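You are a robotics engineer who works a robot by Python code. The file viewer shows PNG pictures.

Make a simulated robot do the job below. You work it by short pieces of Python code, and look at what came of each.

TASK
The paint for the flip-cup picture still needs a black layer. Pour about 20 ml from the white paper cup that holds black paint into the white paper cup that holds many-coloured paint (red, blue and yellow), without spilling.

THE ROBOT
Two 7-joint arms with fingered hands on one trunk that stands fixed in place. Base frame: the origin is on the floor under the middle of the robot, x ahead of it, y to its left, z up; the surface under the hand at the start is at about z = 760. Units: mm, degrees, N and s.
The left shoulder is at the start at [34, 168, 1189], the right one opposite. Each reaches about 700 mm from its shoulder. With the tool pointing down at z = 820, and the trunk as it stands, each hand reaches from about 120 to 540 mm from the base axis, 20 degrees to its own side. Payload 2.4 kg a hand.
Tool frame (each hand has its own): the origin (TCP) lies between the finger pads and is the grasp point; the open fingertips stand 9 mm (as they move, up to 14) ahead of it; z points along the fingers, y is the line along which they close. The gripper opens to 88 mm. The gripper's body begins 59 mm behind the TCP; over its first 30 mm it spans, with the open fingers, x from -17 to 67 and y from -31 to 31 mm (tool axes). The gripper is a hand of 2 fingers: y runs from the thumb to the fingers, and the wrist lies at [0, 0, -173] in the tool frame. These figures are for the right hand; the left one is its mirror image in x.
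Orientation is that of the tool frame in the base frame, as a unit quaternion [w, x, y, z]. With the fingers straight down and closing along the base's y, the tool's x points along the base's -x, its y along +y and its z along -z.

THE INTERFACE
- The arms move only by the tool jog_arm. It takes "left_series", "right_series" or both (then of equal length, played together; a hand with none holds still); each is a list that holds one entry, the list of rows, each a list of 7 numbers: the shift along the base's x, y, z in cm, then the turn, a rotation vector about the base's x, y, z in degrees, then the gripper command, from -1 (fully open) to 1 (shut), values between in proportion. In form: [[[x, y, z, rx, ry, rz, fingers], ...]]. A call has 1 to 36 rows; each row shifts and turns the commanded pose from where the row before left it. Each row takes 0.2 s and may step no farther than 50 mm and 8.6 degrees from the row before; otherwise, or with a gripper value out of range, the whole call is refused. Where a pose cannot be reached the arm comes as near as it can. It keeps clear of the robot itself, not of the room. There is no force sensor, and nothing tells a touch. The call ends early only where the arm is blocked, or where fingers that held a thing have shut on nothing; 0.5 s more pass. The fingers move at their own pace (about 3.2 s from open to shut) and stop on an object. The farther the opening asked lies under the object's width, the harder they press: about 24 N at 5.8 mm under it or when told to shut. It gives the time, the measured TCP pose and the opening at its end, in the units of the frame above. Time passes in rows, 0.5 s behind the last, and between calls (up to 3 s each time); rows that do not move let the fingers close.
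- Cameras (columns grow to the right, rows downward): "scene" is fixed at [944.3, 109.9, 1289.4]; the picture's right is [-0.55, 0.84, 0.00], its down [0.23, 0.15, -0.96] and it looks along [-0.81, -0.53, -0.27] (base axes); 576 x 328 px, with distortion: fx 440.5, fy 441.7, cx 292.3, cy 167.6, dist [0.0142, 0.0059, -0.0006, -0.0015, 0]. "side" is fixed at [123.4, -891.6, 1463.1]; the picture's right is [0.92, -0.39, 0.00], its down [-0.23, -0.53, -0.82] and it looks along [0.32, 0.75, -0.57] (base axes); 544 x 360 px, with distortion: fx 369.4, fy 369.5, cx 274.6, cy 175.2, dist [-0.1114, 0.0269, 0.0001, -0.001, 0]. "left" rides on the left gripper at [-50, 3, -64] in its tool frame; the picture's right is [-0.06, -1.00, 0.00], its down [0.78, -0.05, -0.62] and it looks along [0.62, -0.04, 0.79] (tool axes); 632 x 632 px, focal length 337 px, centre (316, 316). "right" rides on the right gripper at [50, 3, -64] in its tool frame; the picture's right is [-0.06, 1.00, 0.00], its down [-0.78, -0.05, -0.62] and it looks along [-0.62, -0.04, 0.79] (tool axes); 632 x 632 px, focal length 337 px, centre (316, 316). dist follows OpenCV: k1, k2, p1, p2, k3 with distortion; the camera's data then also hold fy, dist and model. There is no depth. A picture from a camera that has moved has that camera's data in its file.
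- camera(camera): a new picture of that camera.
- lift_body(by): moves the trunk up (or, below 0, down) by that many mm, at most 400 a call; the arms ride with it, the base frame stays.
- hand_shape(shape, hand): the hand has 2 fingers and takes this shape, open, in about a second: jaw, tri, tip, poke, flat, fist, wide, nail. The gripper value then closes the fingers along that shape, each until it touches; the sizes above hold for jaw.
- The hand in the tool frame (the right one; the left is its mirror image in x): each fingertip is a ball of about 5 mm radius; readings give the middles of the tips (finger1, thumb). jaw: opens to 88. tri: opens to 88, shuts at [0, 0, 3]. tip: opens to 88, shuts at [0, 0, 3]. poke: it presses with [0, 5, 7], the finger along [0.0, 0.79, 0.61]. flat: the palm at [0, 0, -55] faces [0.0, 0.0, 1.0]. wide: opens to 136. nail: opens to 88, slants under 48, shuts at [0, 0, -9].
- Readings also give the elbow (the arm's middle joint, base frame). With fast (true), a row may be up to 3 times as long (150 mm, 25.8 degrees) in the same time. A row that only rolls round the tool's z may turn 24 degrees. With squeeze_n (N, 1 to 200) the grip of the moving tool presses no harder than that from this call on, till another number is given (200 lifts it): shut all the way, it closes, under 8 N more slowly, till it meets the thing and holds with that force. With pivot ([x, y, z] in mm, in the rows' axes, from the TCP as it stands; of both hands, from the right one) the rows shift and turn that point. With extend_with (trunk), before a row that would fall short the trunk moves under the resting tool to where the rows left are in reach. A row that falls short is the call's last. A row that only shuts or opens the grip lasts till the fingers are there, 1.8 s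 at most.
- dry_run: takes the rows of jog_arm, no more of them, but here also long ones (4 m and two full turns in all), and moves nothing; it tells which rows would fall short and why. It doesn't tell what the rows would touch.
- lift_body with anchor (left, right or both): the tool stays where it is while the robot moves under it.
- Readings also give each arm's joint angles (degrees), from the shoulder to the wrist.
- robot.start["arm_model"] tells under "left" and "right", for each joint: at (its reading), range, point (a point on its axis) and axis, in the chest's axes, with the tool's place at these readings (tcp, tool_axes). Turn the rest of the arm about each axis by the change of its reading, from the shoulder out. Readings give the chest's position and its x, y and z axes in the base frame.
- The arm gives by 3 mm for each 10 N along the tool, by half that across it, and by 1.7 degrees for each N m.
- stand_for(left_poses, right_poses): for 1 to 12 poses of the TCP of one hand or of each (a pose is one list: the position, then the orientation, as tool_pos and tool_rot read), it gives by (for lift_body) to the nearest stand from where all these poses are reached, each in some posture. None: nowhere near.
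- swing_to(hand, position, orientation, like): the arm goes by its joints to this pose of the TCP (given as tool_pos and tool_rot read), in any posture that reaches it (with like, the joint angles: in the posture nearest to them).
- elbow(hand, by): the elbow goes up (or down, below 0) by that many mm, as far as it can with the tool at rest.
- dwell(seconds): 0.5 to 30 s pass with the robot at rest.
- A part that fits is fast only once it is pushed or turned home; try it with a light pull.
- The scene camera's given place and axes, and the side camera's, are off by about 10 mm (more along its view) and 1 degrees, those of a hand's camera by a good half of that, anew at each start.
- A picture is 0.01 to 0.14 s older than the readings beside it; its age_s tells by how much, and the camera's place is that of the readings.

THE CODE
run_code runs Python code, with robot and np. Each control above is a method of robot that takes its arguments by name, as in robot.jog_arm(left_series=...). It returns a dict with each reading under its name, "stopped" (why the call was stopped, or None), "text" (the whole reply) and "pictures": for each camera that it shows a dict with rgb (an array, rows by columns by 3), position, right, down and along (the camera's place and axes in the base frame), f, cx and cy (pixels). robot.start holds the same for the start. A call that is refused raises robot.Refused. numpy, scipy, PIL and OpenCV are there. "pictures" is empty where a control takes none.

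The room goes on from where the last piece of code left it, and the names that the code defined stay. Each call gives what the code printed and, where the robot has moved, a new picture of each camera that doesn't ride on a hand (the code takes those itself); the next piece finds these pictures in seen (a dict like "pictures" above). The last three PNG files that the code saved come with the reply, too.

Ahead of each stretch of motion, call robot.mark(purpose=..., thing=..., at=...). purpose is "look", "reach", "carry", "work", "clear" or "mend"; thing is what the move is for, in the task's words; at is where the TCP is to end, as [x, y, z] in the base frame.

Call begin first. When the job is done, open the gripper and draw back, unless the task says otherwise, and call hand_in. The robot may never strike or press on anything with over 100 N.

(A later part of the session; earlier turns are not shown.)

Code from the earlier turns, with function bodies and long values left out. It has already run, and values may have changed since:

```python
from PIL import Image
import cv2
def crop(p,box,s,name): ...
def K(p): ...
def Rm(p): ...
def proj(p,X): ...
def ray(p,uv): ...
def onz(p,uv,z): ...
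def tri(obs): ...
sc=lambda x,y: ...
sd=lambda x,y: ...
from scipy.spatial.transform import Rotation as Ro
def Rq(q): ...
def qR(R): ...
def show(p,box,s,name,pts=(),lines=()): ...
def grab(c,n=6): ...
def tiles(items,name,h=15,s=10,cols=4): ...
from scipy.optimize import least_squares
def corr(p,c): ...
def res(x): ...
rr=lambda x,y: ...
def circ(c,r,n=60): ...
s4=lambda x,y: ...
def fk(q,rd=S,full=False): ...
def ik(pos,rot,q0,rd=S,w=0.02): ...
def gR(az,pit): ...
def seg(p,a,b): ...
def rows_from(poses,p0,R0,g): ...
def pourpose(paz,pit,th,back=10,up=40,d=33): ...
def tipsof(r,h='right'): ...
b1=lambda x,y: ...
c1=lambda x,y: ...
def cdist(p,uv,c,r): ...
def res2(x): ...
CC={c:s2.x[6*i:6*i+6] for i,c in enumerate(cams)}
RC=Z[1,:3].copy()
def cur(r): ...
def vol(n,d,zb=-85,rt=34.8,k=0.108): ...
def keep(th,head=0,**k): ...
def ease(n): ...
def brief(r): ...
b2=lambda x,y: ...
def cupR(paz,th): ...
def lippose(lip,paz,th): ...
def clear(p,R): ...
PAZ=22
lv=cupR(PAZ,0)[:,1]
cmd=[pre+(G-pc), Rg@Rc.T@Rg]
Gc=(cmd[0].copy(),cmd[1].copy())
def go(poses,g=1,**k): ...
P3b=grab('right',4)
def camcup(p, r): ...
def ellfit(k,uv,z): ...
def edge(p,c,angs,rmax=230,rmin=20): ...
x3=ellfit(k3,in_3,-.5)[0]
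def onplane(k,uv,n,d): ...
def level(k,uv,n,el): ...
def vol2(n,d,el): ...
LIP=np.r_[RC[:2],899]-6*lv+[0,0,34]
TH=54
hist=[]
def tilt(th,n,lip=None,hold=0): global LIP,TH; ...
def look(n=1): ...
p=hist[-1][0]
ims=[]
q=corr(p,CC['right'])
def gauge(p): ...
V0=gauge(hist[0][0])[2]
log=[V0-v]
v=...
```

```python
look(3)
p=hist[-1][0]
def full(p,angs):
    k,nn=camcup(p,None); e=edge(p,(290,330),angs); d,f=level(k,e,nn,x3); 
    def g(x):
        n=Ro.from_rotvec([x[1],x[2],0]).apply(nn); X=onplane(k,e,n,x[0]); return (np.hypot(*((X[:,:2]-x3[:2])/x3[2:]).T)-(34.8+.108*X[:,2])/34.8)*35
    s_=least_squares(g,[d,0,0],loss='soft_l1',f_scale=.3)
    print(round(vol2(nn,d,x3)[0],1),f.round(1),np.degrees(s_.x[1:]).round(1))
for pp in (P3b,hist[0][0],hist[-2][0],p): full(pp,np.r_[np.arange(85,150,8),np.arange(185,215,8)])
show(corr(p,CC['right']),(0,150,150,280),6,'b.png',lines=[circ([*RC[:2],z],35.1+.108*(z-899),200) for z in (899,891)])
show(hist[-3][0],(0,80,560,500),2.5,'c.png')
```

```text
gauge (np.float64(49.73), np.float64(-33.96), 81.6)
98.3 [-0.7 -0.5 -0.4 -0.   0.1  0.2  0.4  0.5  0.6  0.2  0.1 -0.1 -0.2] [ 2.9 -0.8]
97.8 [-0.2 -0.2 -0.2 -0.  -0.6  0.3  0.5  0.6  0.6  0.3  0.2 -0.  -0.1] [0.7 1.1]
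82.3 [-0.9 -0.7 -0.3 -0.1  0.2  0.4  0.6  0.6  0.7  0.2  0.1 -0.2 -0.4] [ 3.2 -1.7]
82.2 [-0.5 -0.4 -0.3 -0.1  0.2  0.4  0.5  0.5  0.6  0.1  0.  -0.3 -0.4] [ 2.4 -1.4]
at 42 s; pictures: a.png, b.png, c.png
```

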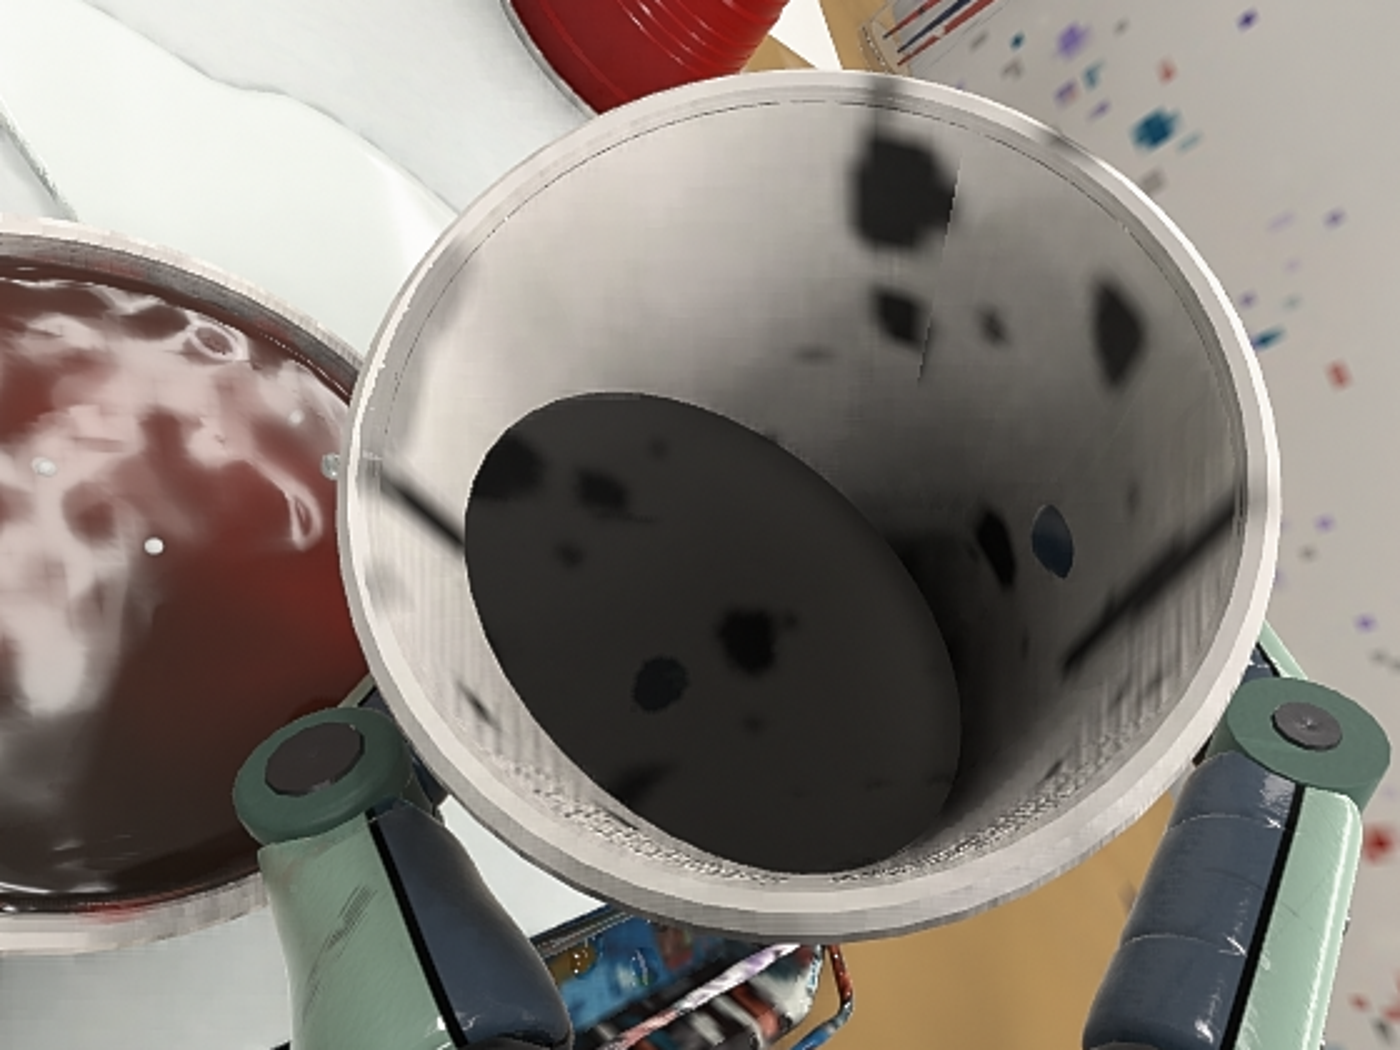

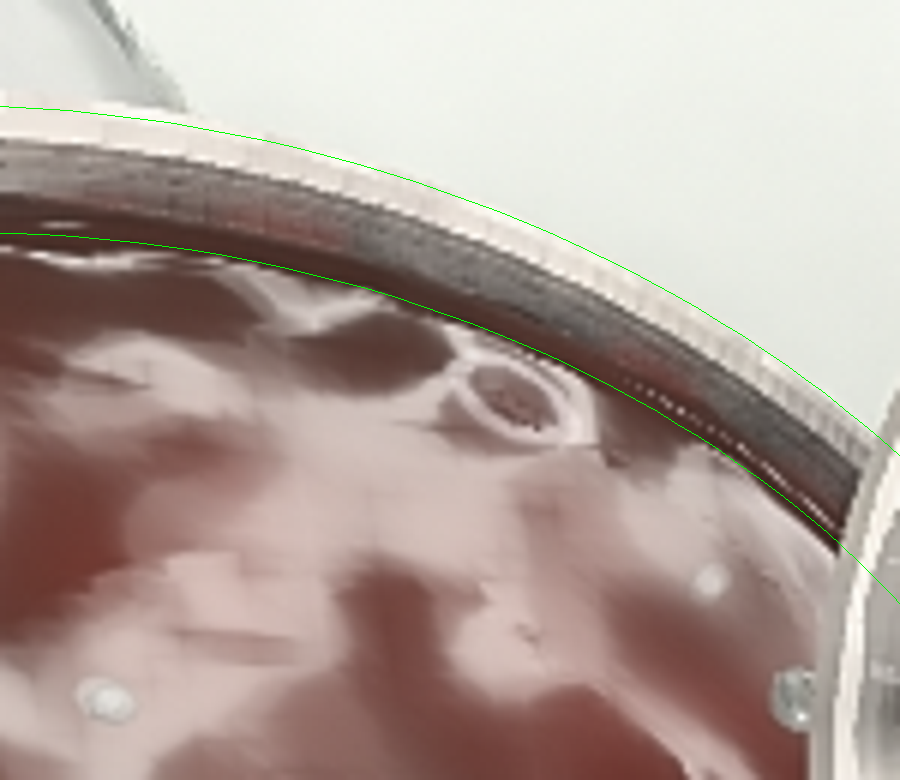

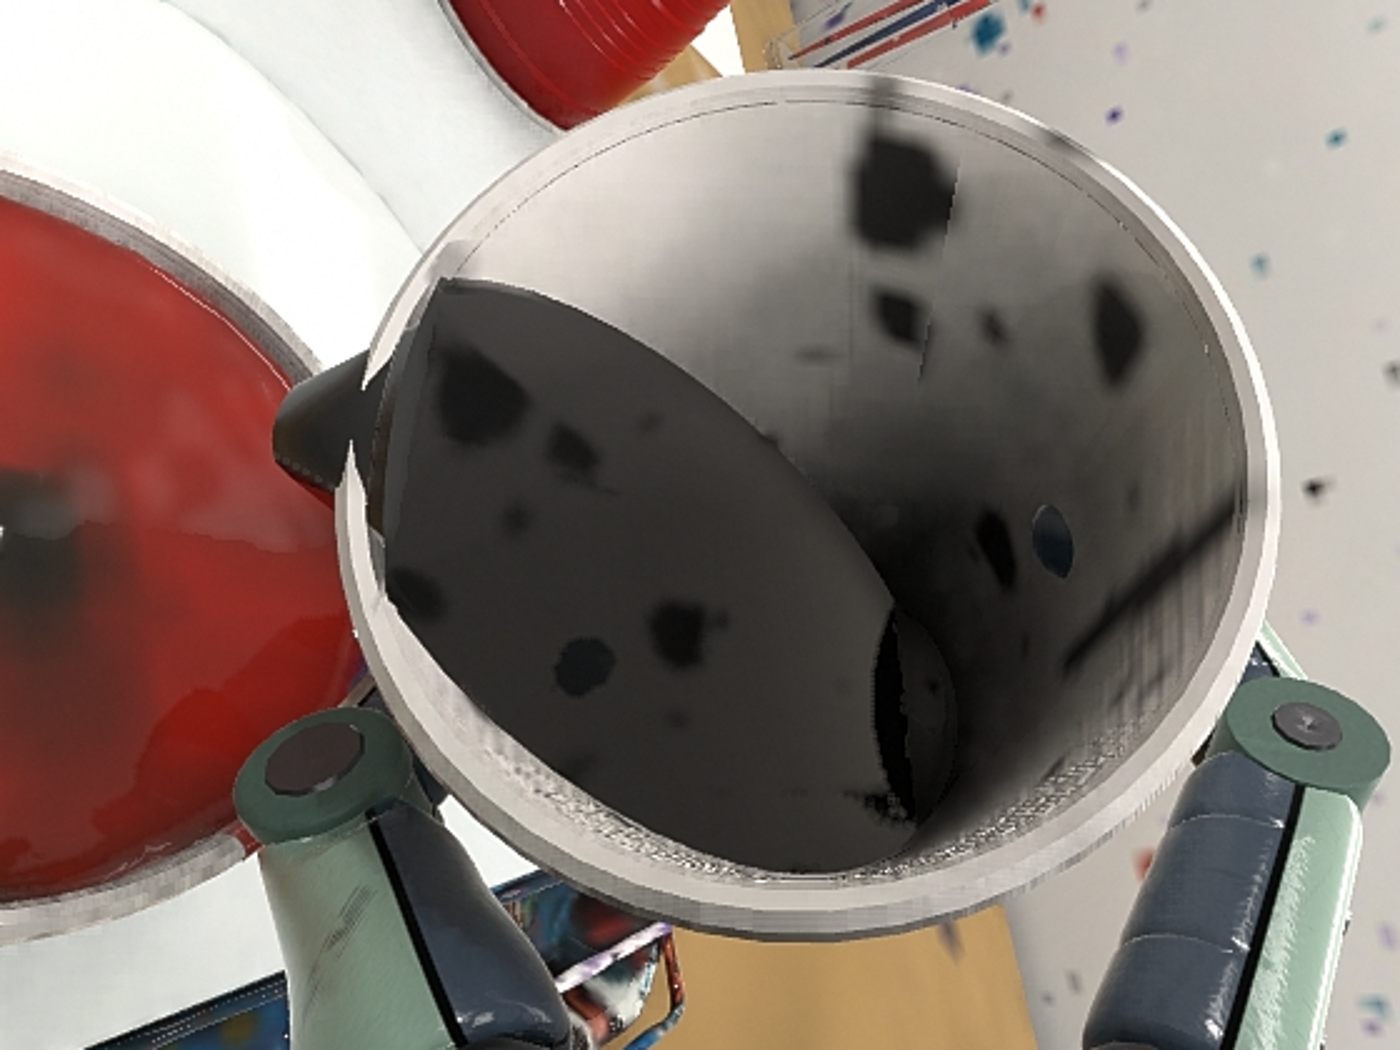

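```python
look(3)
p=hist[-1][0]; ps=hist[-4][0]
k,nn=camcup(ps,None); t_,d_,v_=gauge(ps);print(t_,d_,v_)
a2=lambda x,y:(x/2.5-.5,80+y/2.5-.5)
print('floor line',onplane(k,[a2(892,603),a2(872,690),a2(880,770),a2(915,825)],nn,d_+nn[:2]@x3[:2]).round(1))
for zb in [-85,-82,-80,-78]:
    out=[]
    for h in [(P3b,)]+hist:
        k,n=camcup(h[0],None); d=gauge(h[0])[1]; sx,sy=x3[2:]/34.8
        out.append(vol(np.array([n[0]*sx,n[1]*sy,n[2]]),d,zb=zb))
    print(zb,(out[0]-np.array(out)).round(1))
def unwrap(p):
    q=corr(p,CC['right']); A=np.radians(np.linspace(25,-15,260)); Zs=np.linspace(902,882,300)
    aa,zz=np.meshgrid(A,Zs); r_=35.1+.108*(zz-899)
    uv=proj(q,np.c_[(RC[0]+r_*np.cos(aa)).ravel(),(RC[1]+r_*np.sin(aa)).ravel(),zz.ravel()]).astype(np.float32).reshape(300,260,2)
    return cv2.remap(p['rgb'],uv[...,0],uv[...,1],cv2.INTER_CUBIC)
U=[unwrap(h[0]) for h in hist]; print(len(U))
U+= [U[0]*0]*(15-len(U))
Image.fromarray(np.vstack([np.hstack(U[i:i+5]) for i in (0,5,10)])).save('a.png')
Image.fromarray(np.hstack([np.array(show(h[1],(200,215,265,305),7,None)) for h in (hist[0],hist[-4],hist[-1])])).save('b.png')
Image.fromarray(np.hstack([np.array(show(h[0],(0,130,180,500),3.5,None)) for h in (hist[-4],hist[-1])])).save('c.png')
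```

```text
gauge (np.float64(49.73), np.float64(-33.96), 81.6)
62.0 -26.96 78.0
floor line [[ 19.8 -13.7 -83.1]
 [  0.5  -8.7 -73.7]
 [-11.7  -9.1 -74.5]
 [-17.8 -14.7 -85. ]]
-85 [ 0.   0.1  0.3  2.   2.5  8.5 14.2 16.1 16.9 19.1 19.6 16.1 16.  16. ]
-82 [ 0.   0.1  0.2  1.9  2.4  7.9 13.5 15.3 16.1 18.1 18.7 16.1 16.  16. ]
-80 [ 0.   0.1  0.   1.8  2.2  7.4 12.8 14.6 15.4 17.4 17.9 16.1 16.  16. ]
-78 [ 0.   0.  -0.2  1.5  1.9  6.8 12.1 13.8 14.6 16.5 17.  16.  15.9 15.9]
13
at 46 s; pictures: a.png, b.png, c.png
```

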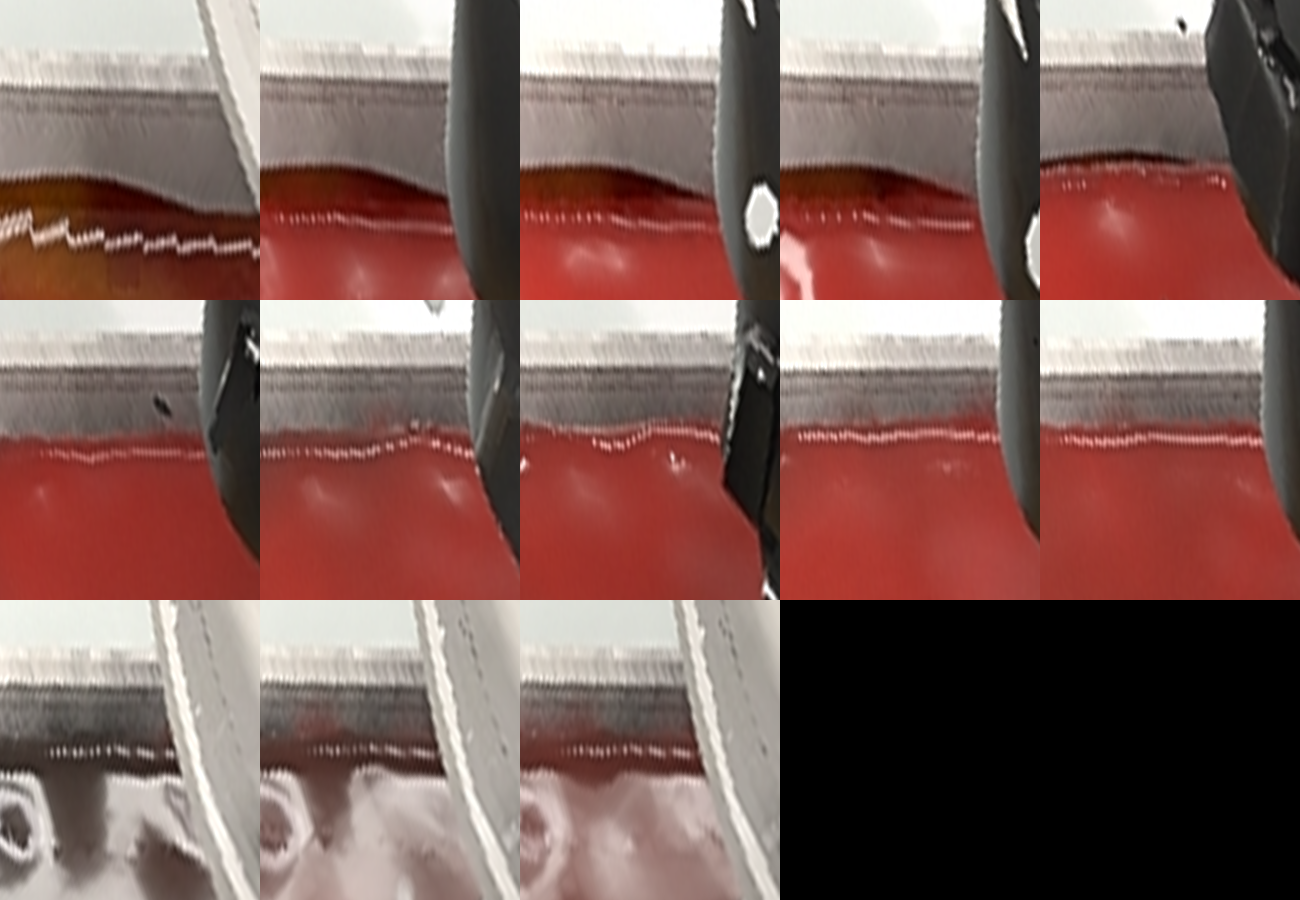

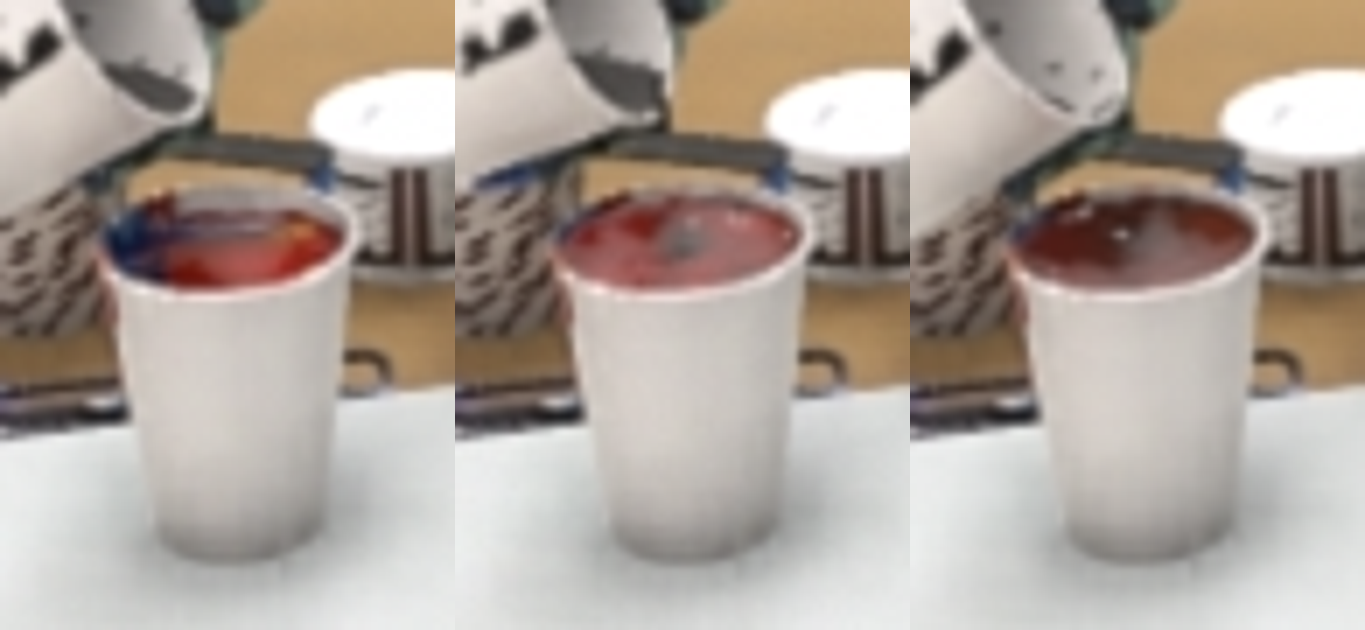

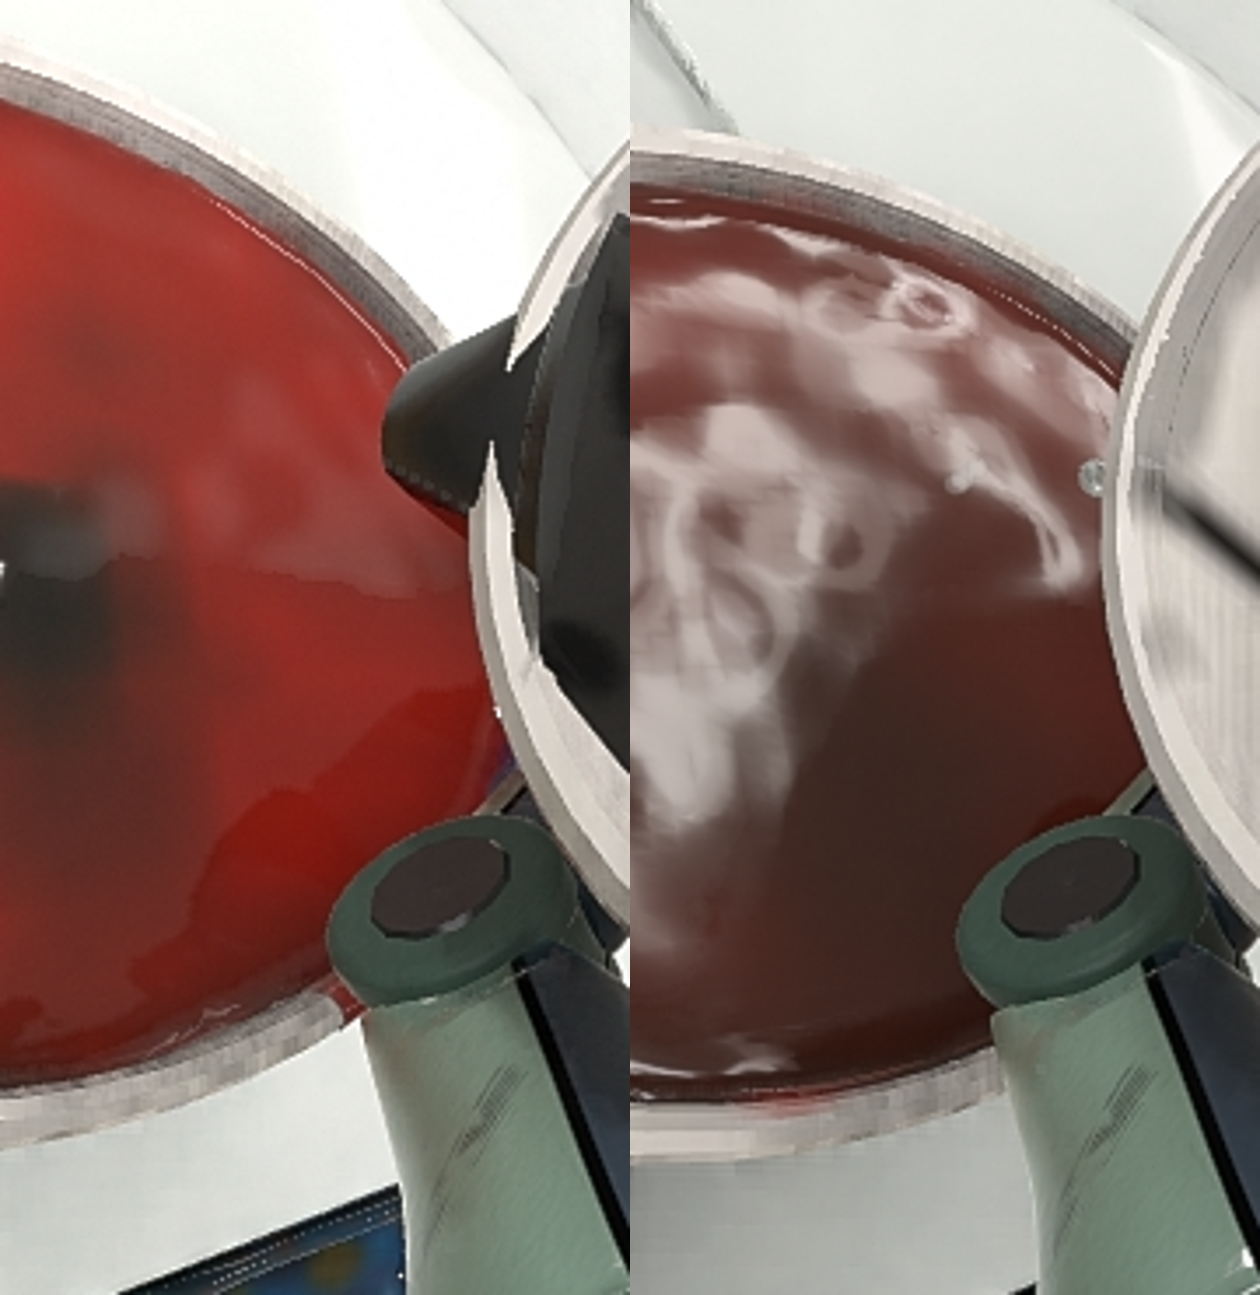

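```python
robot.mark(purpose='work',thing='pour black paint into the white paper cup that holds many-coloured paint',at=[float(v) for v in lippose(LIP,PAZ,63.3)[0]])
r=tilt(63.3,10); v=look(); log=[V0-v]
for i in range(5):
    if V0-v>=22.9: break
    if len(log)>1 and log[-1]-log[-2]<0.6 and V0-v<22.3 and TH<63.6: r=tilt(TH+.4,2)
    else: robot.dwell(seconds=0.6)
    v=look(); log.append(V0-v)
print(np.round(log,1),TH)
r=tilt(50,6); v=look(); print(V0-v)
U=[unwrap(h[0]) for h in (hist[1],hist[9],hist[12],hist[-2],hist[-1])]
Image.fromarray(np.hstack(U)).save('c.png')
```

```text
{'stopped': None, 'clock': 47.8, 'right_tool_pos': [345.7, -460.2, 951.9], 'right_tool_rot': [0.346, 0.65, 0.415, 0.535], 'right_grip_width': 52.5, 'right_fingertips': [[-0.2, 31.0, 3.0], [-0.1, -31.9, 3.3]], 'right_joint angles': [-27.1, 37.5, 36.9, 99.0, 106.8, -24.4, -37.9], 'right_elbow': [-47.9, -344.3, 999.1]}
gauge (np.float64(63.08), np.float64(-26.15), 78.7)
gauge (np.float64(63.04), np.float64(-26.94), 74.7)
gauge (np.float64(63.04), np.float64(-27.18), 73.4)
[18.8 22.8 24.1] 63.3
{'stopped': None, 'clock': 53.8, 'right_tool_pos': [347.9, -464.0, 941.1], 'right_tool_rot': [0.257, 0.706, 0.37, 0.547], 'right_grip_width': 52.5, 'right_fingertips': [[-0.2, 31.0, 3.0], [-0.1, -31.9, 3.3]], 'right_joint angles': [-29.4, 43.0, 34.7, 96.1, 110.2, -25.4, -25.5], 'right_elbow': [-46.8, -365.3, 1017.5]}
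gauge (np.float64(49.79), np.float64(-35.62), 74.6)
22.900000000000006
at 54 s; pictures: scene, side, a.png, b.png, c.png
```

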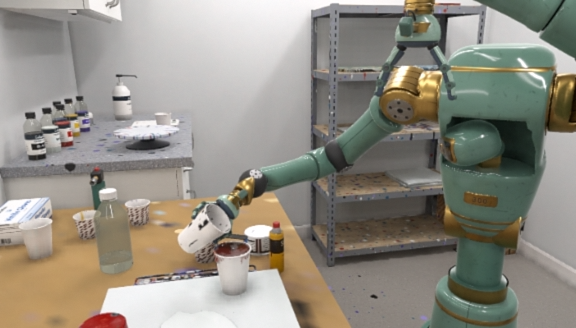

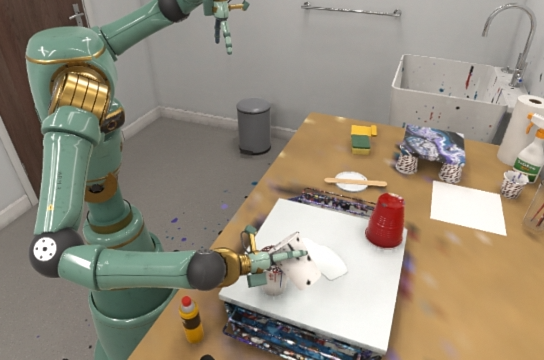

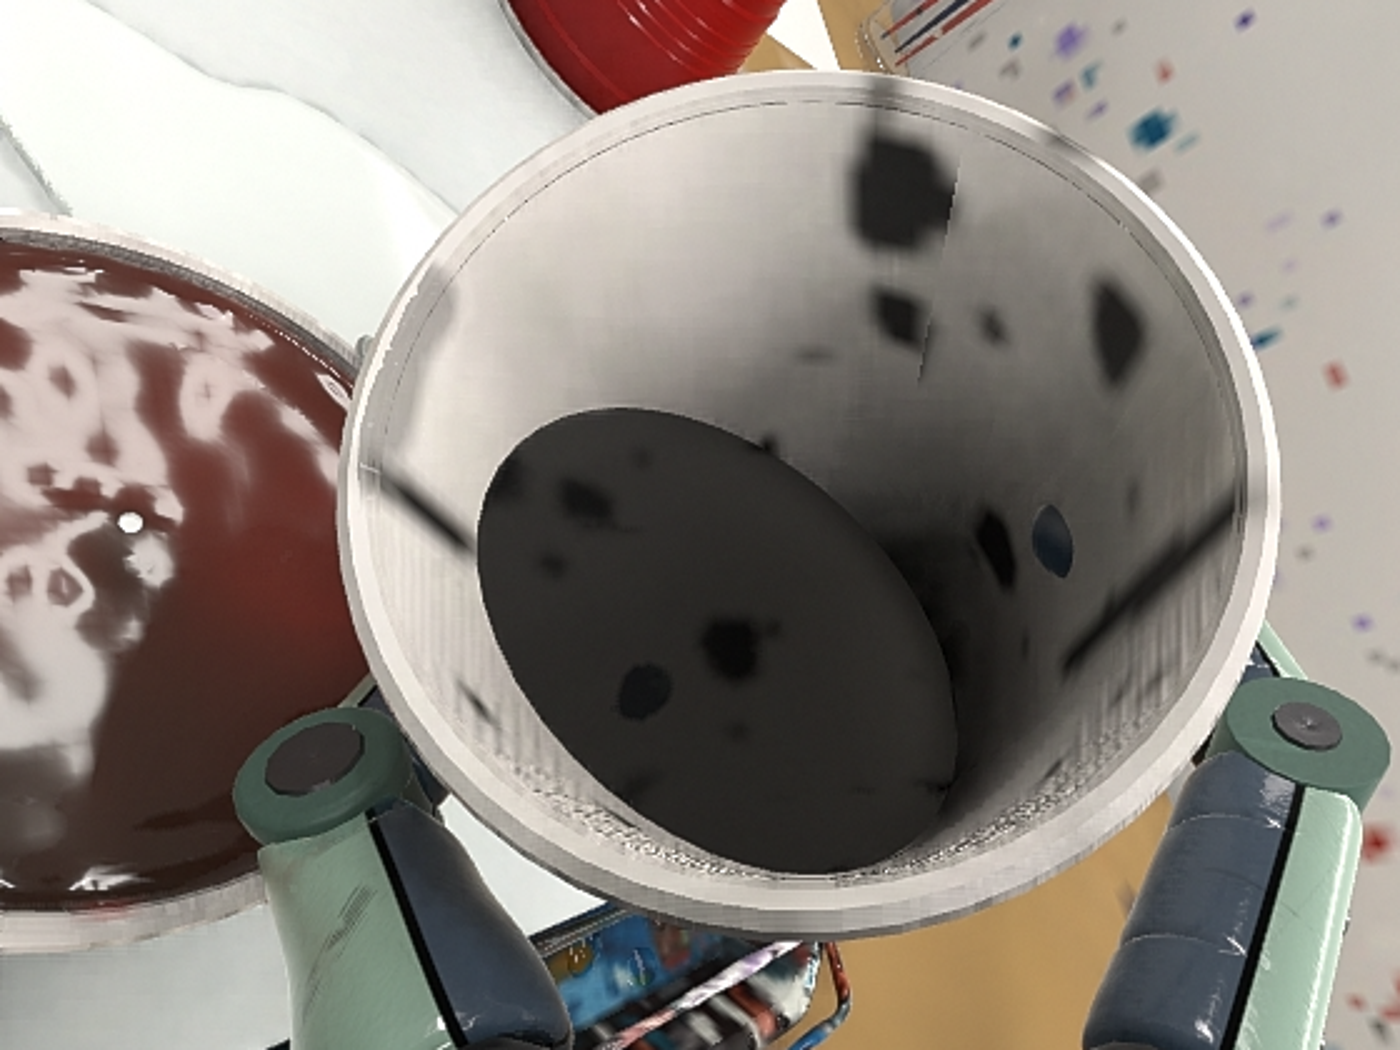

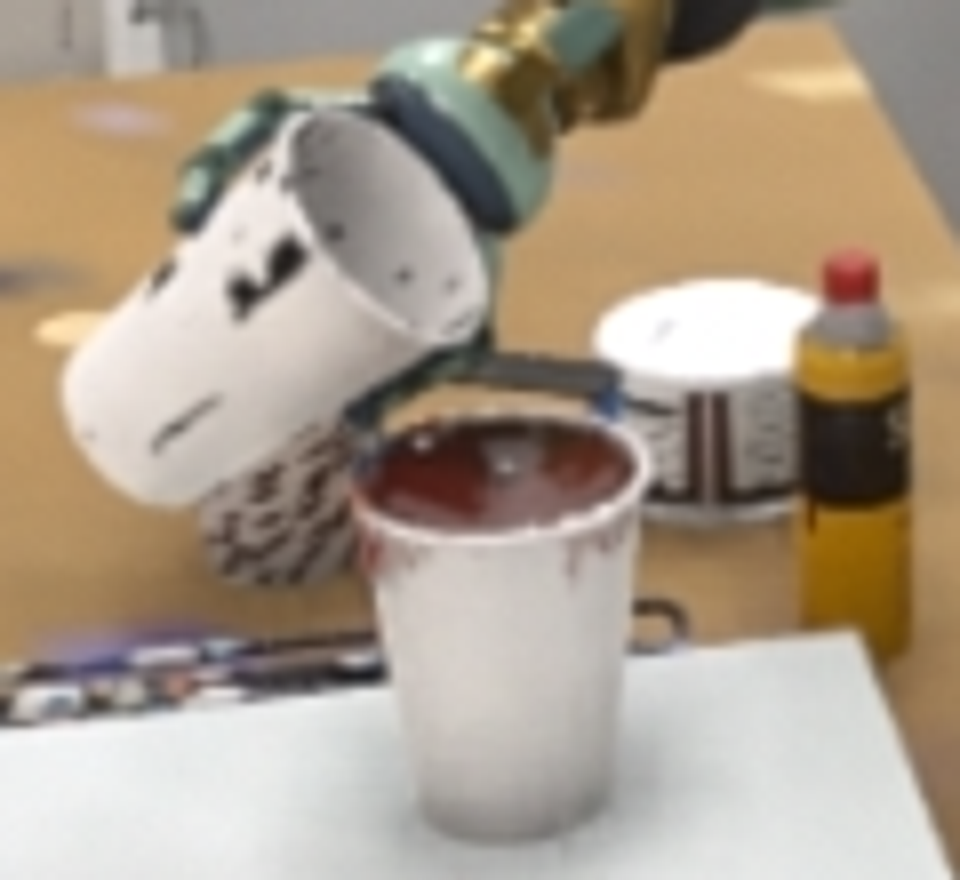

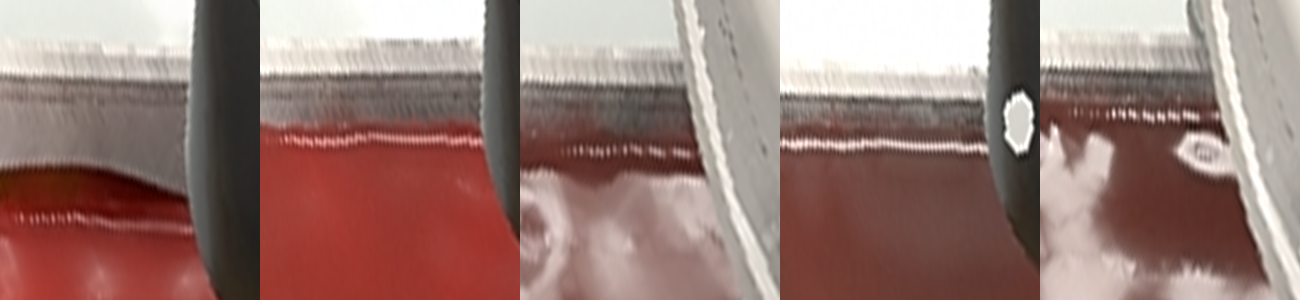

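```python
print(V0-look(2))
pe,Re=Gc[0]+[0,-2.5,0],Gc[1]
rv=Ro.from_matrix(cmd[1]@Re.T).as_rotvec()
c1_=cmd[0]-25*lv+[10,0,6]; c2_=pe+[0,0,60]
poses=[]
for t in ease(22):
    u=np.clip(((1-t)-.18)/.82,0,1)**1.3
    poses.append(((1-t)**3*cmd[0]+3*(1-t)**2*t*c1_+3*(1-t)*t*t*c2_+t**3*pe,Ro.from_rotvec(rv*u).as_matrix()@Re))
cl=np.array([clear(*p) for p in poses]);print(cl.T)
d=robot.dry_run(right_series=[rows_from(poses,cmd[0],cmd[1],1)]);print(d['text'])
if 'every row' in d['text'] and cl[:,:2].min()>6:
    robot.mark(purpose='carry',thing='white paper cup that holds black paint',at=[float(v) for v in pe])
    rd6=go(poses)
    P6={c:grab(c,3) for c in ['scene','side','right']}
    show(P6['right'],(0,0,632,632),2,'a.png')
    show(P6['scene'],(120,200,280,320),7,'b.png')
    show(P6['side'],(235,225,375,335),8,'c.png')
```

```text
gauge (np.float64(49.82), np.float64(-35.51), 74.9)
22.599999999999994
[[ 8.   8.8 10.  11.8 14.1 16.9 20.1 23.7 27.8 31.9 36.3 40.7 44.7 48.3
  51.4 53.7 53.7 53.1 52.9 52.8 52.8 52.9]
 [ 7.3  8.1  9.4 10.9 12.6 14.3 16.  18.1 20.8 21.9 22.8 23.7 24.8 25.8
  26.9 28.  29.2 30.4 34.6 35.3 35.6 35.7]
 [72.7 72.4 72.  71.4 70.5 69.4 67.9 65.9 63.4 60.3 56.5 52.  46.7 40.8
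  34.3 27.2 19.8 13.1  7.4  3.1  0.4 -0.5]]
every row is in reach
right fingertips at the last pose, as now bent (base frame): [[408.0, -552.0, 863.0], [402.0, -490.0, 863.0]]
{'stopped': None, 'clock': 62.5, 'right_tool_pos': [402.1, -520.4, 862.5], 'right_tool_rot': [-0.021, 0.843, 0.037, 0.537], 'right_grip_width': 52.7, 'right_fingertips': [[-0.2, 31.2, 3.1], [-0.1, -31.9, 3.3]], 'right_joint angles': [2.9, 51.8, 8.0, 54.0, 124.3, -36.8, 5.5], 'right_elbow': [58.3, -382.5, 1027.8]}
at 63 s; pictures: scene, side, a.png, b.png, c.png
```

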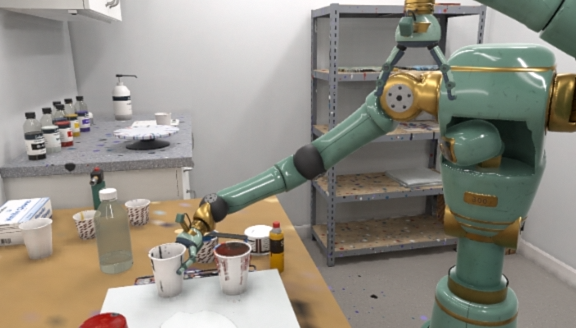

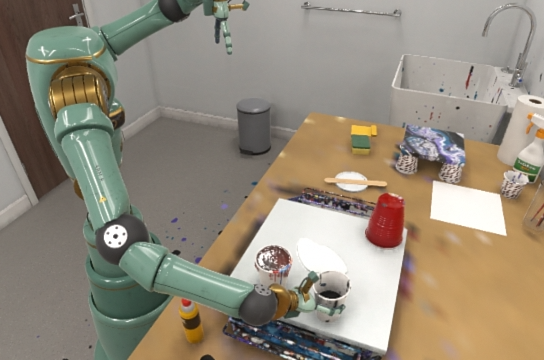

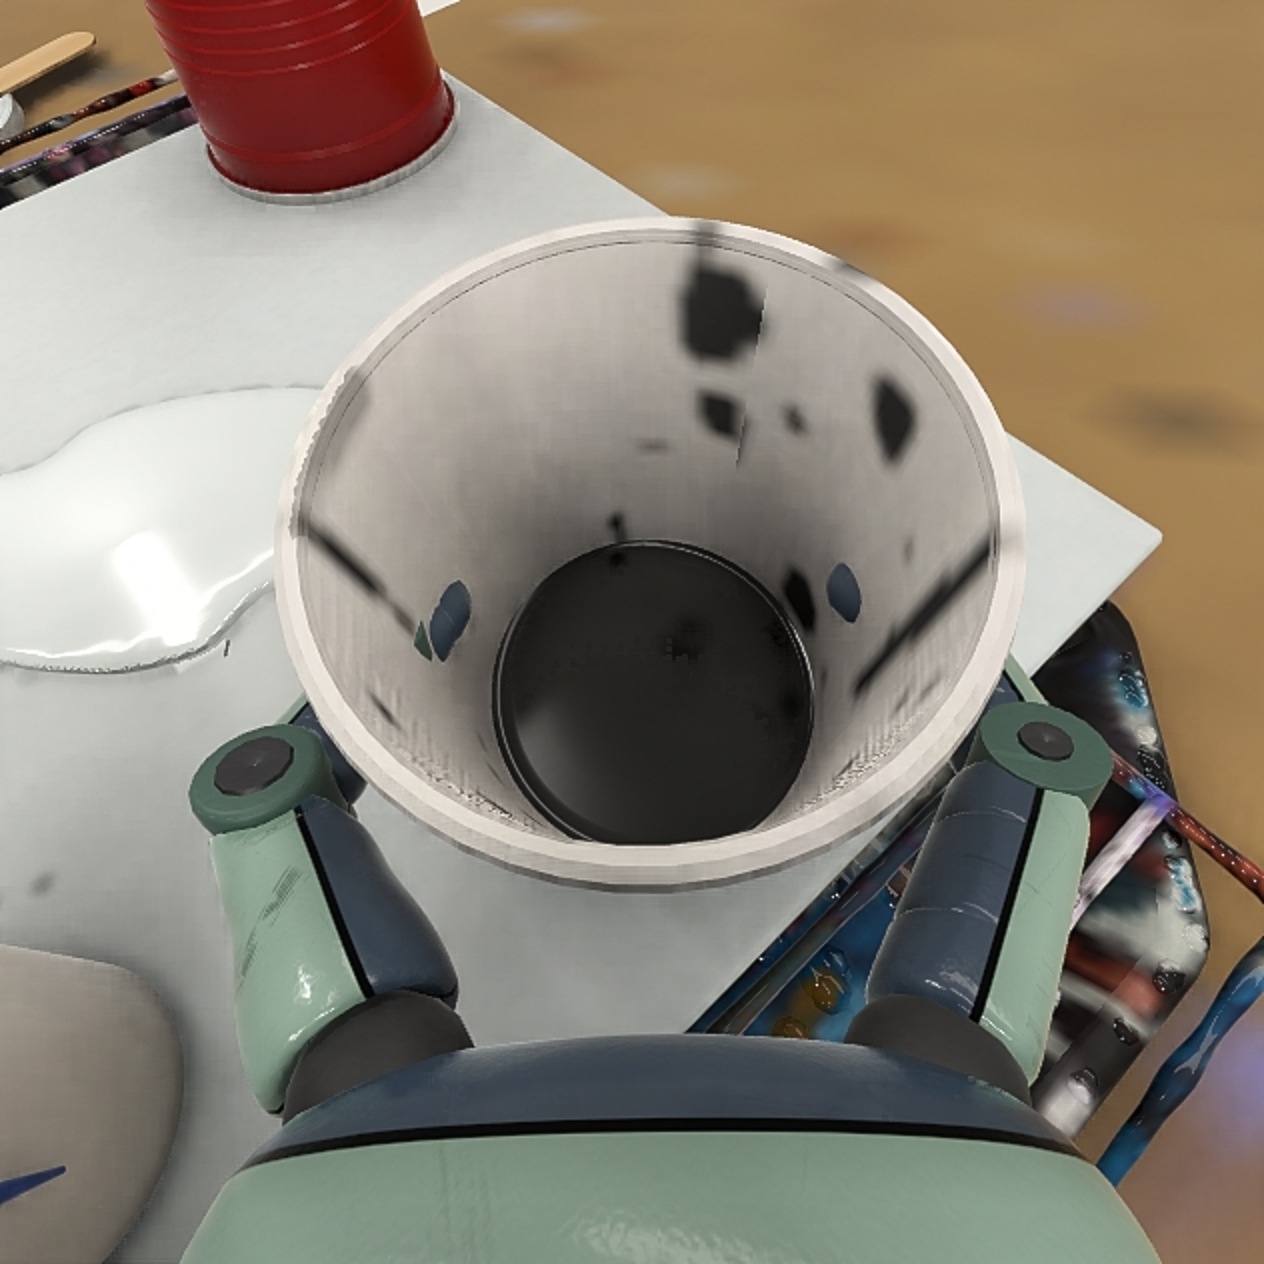

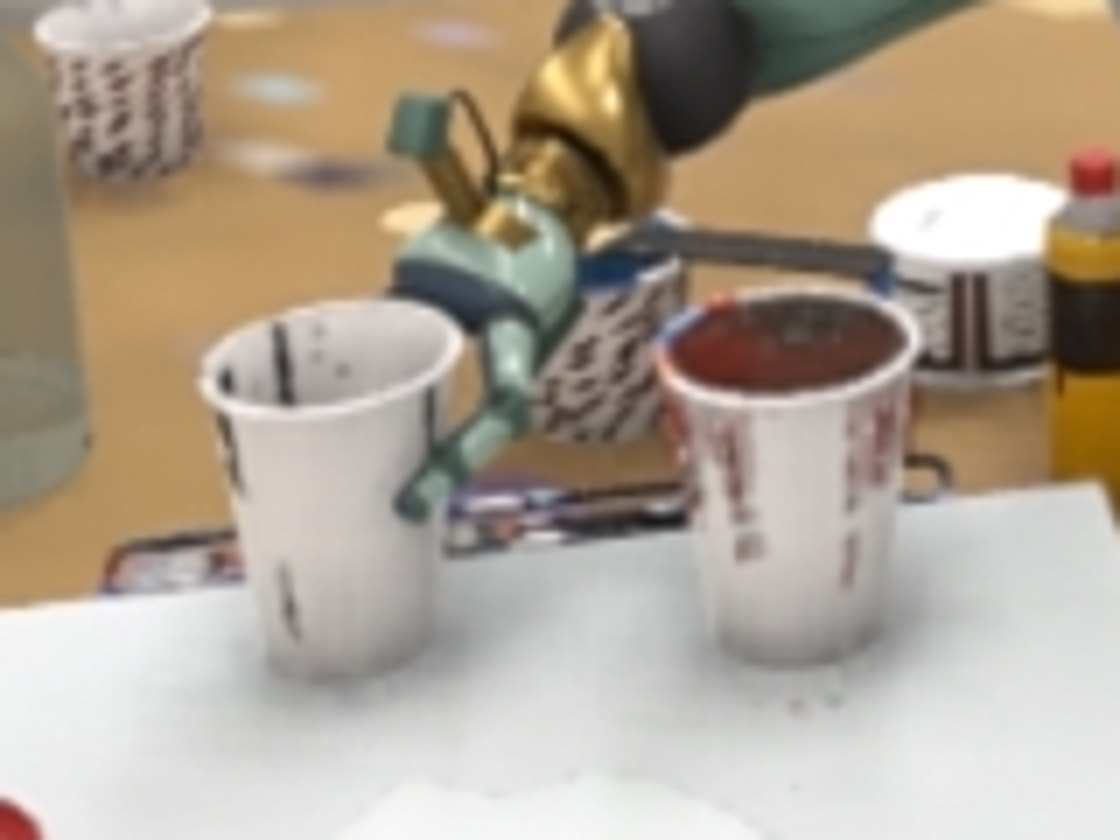

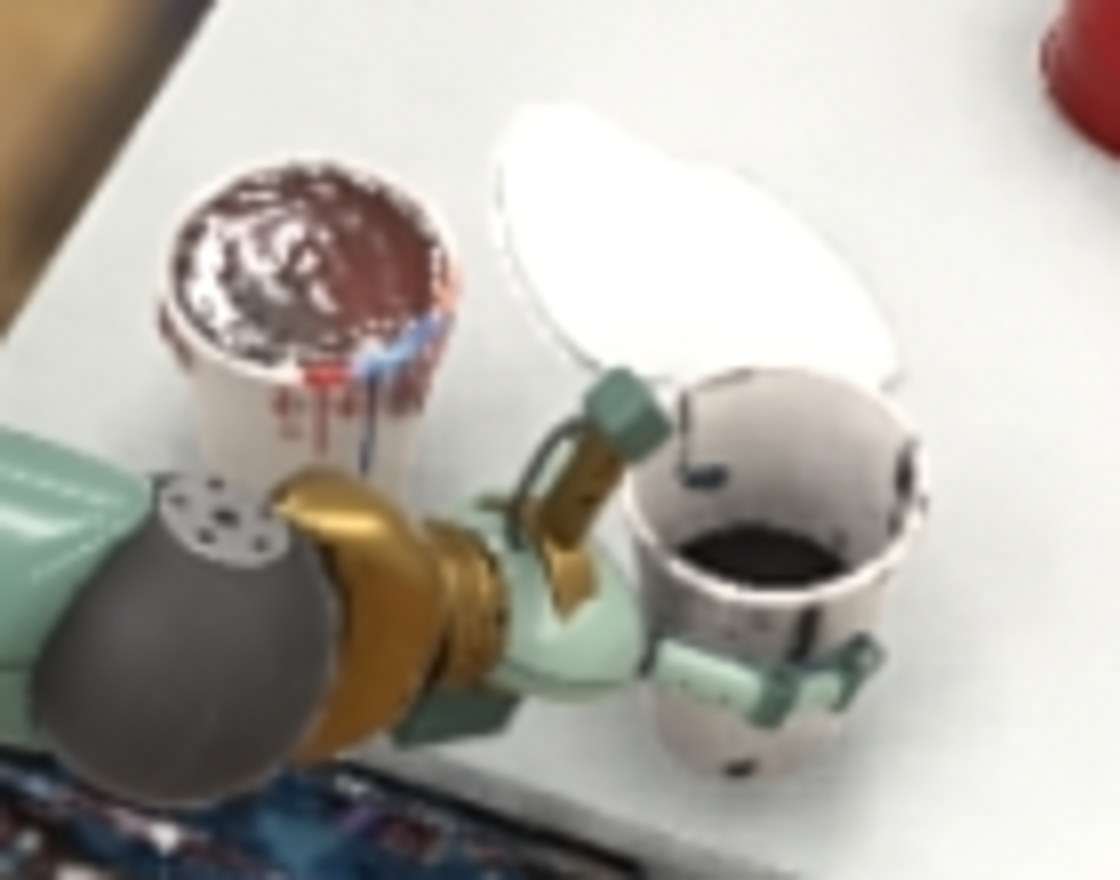

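```python
p_=cmd[0]-[0,0,1.5];R_=cmd[1]
end=p_-R_[:,2]*90+[0,0,65]; mid=p_-R_[:,2]*65
robot.mark(purpose='clear',thing='white paper cup that holds black paint',at=[float(v) for v in end])
r=go([(p_,R_)]*3,g=[1,1,-1])
P7=grab('right',2)
if r['right_grip_width']>80:
    rd8=go([((1-t)**2*p_+2*t*(1-t)*mid+t*t*end,R_) for t in ease(9)],g=-1)
P8={c:grab(c,3) for c in ['scene','side','right']}
show(P8['right'],(0,0,632,632),2,'a.png')
show(P8['scene'],(120,200,280,320),7,'b.png')
show(P7,(80,80,580,480),2.5,'c.png')
```

```text
{'stopped': None, 'clock': 64.3, 'right_tool_pos': [402.6, -521.2, 864.1], 'right_tool_rot': [-0.021, 0.843, 0.037, 0.537], 'right_grip_width': 88.1, 'right_fingertips': [[0.2, 48.0, 3.0], [0.1, -49.5, 2.9]], 'right_joint angles': [3.1, 51.7, 8.1, 53.5, 124.3, -37.2, 5.2], 'right_elbow': [61.5, -382.8, 1022.8]}
{'stopped': None, 'clock': 66.6, 'right_tool_pos': [320.7, -528.0, 965.5], 'right_tool_rot': [-0.021, 0.843, 0.037, 0.537], 'right_grip_width': 88.1, 'right_fingertips': [[0.2, 48.0, 3.0], [0.1, -49.5, 2.9]], 'right_joint angles': [-45.0, 58.6, 44.2, 85.3, 128.4, -33.0, 21.9], 'right_elbow': [-45.4, -409.5, 1089.4]}
at 67 s; pictures: scene, side, a.png, b.png, c.png
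```

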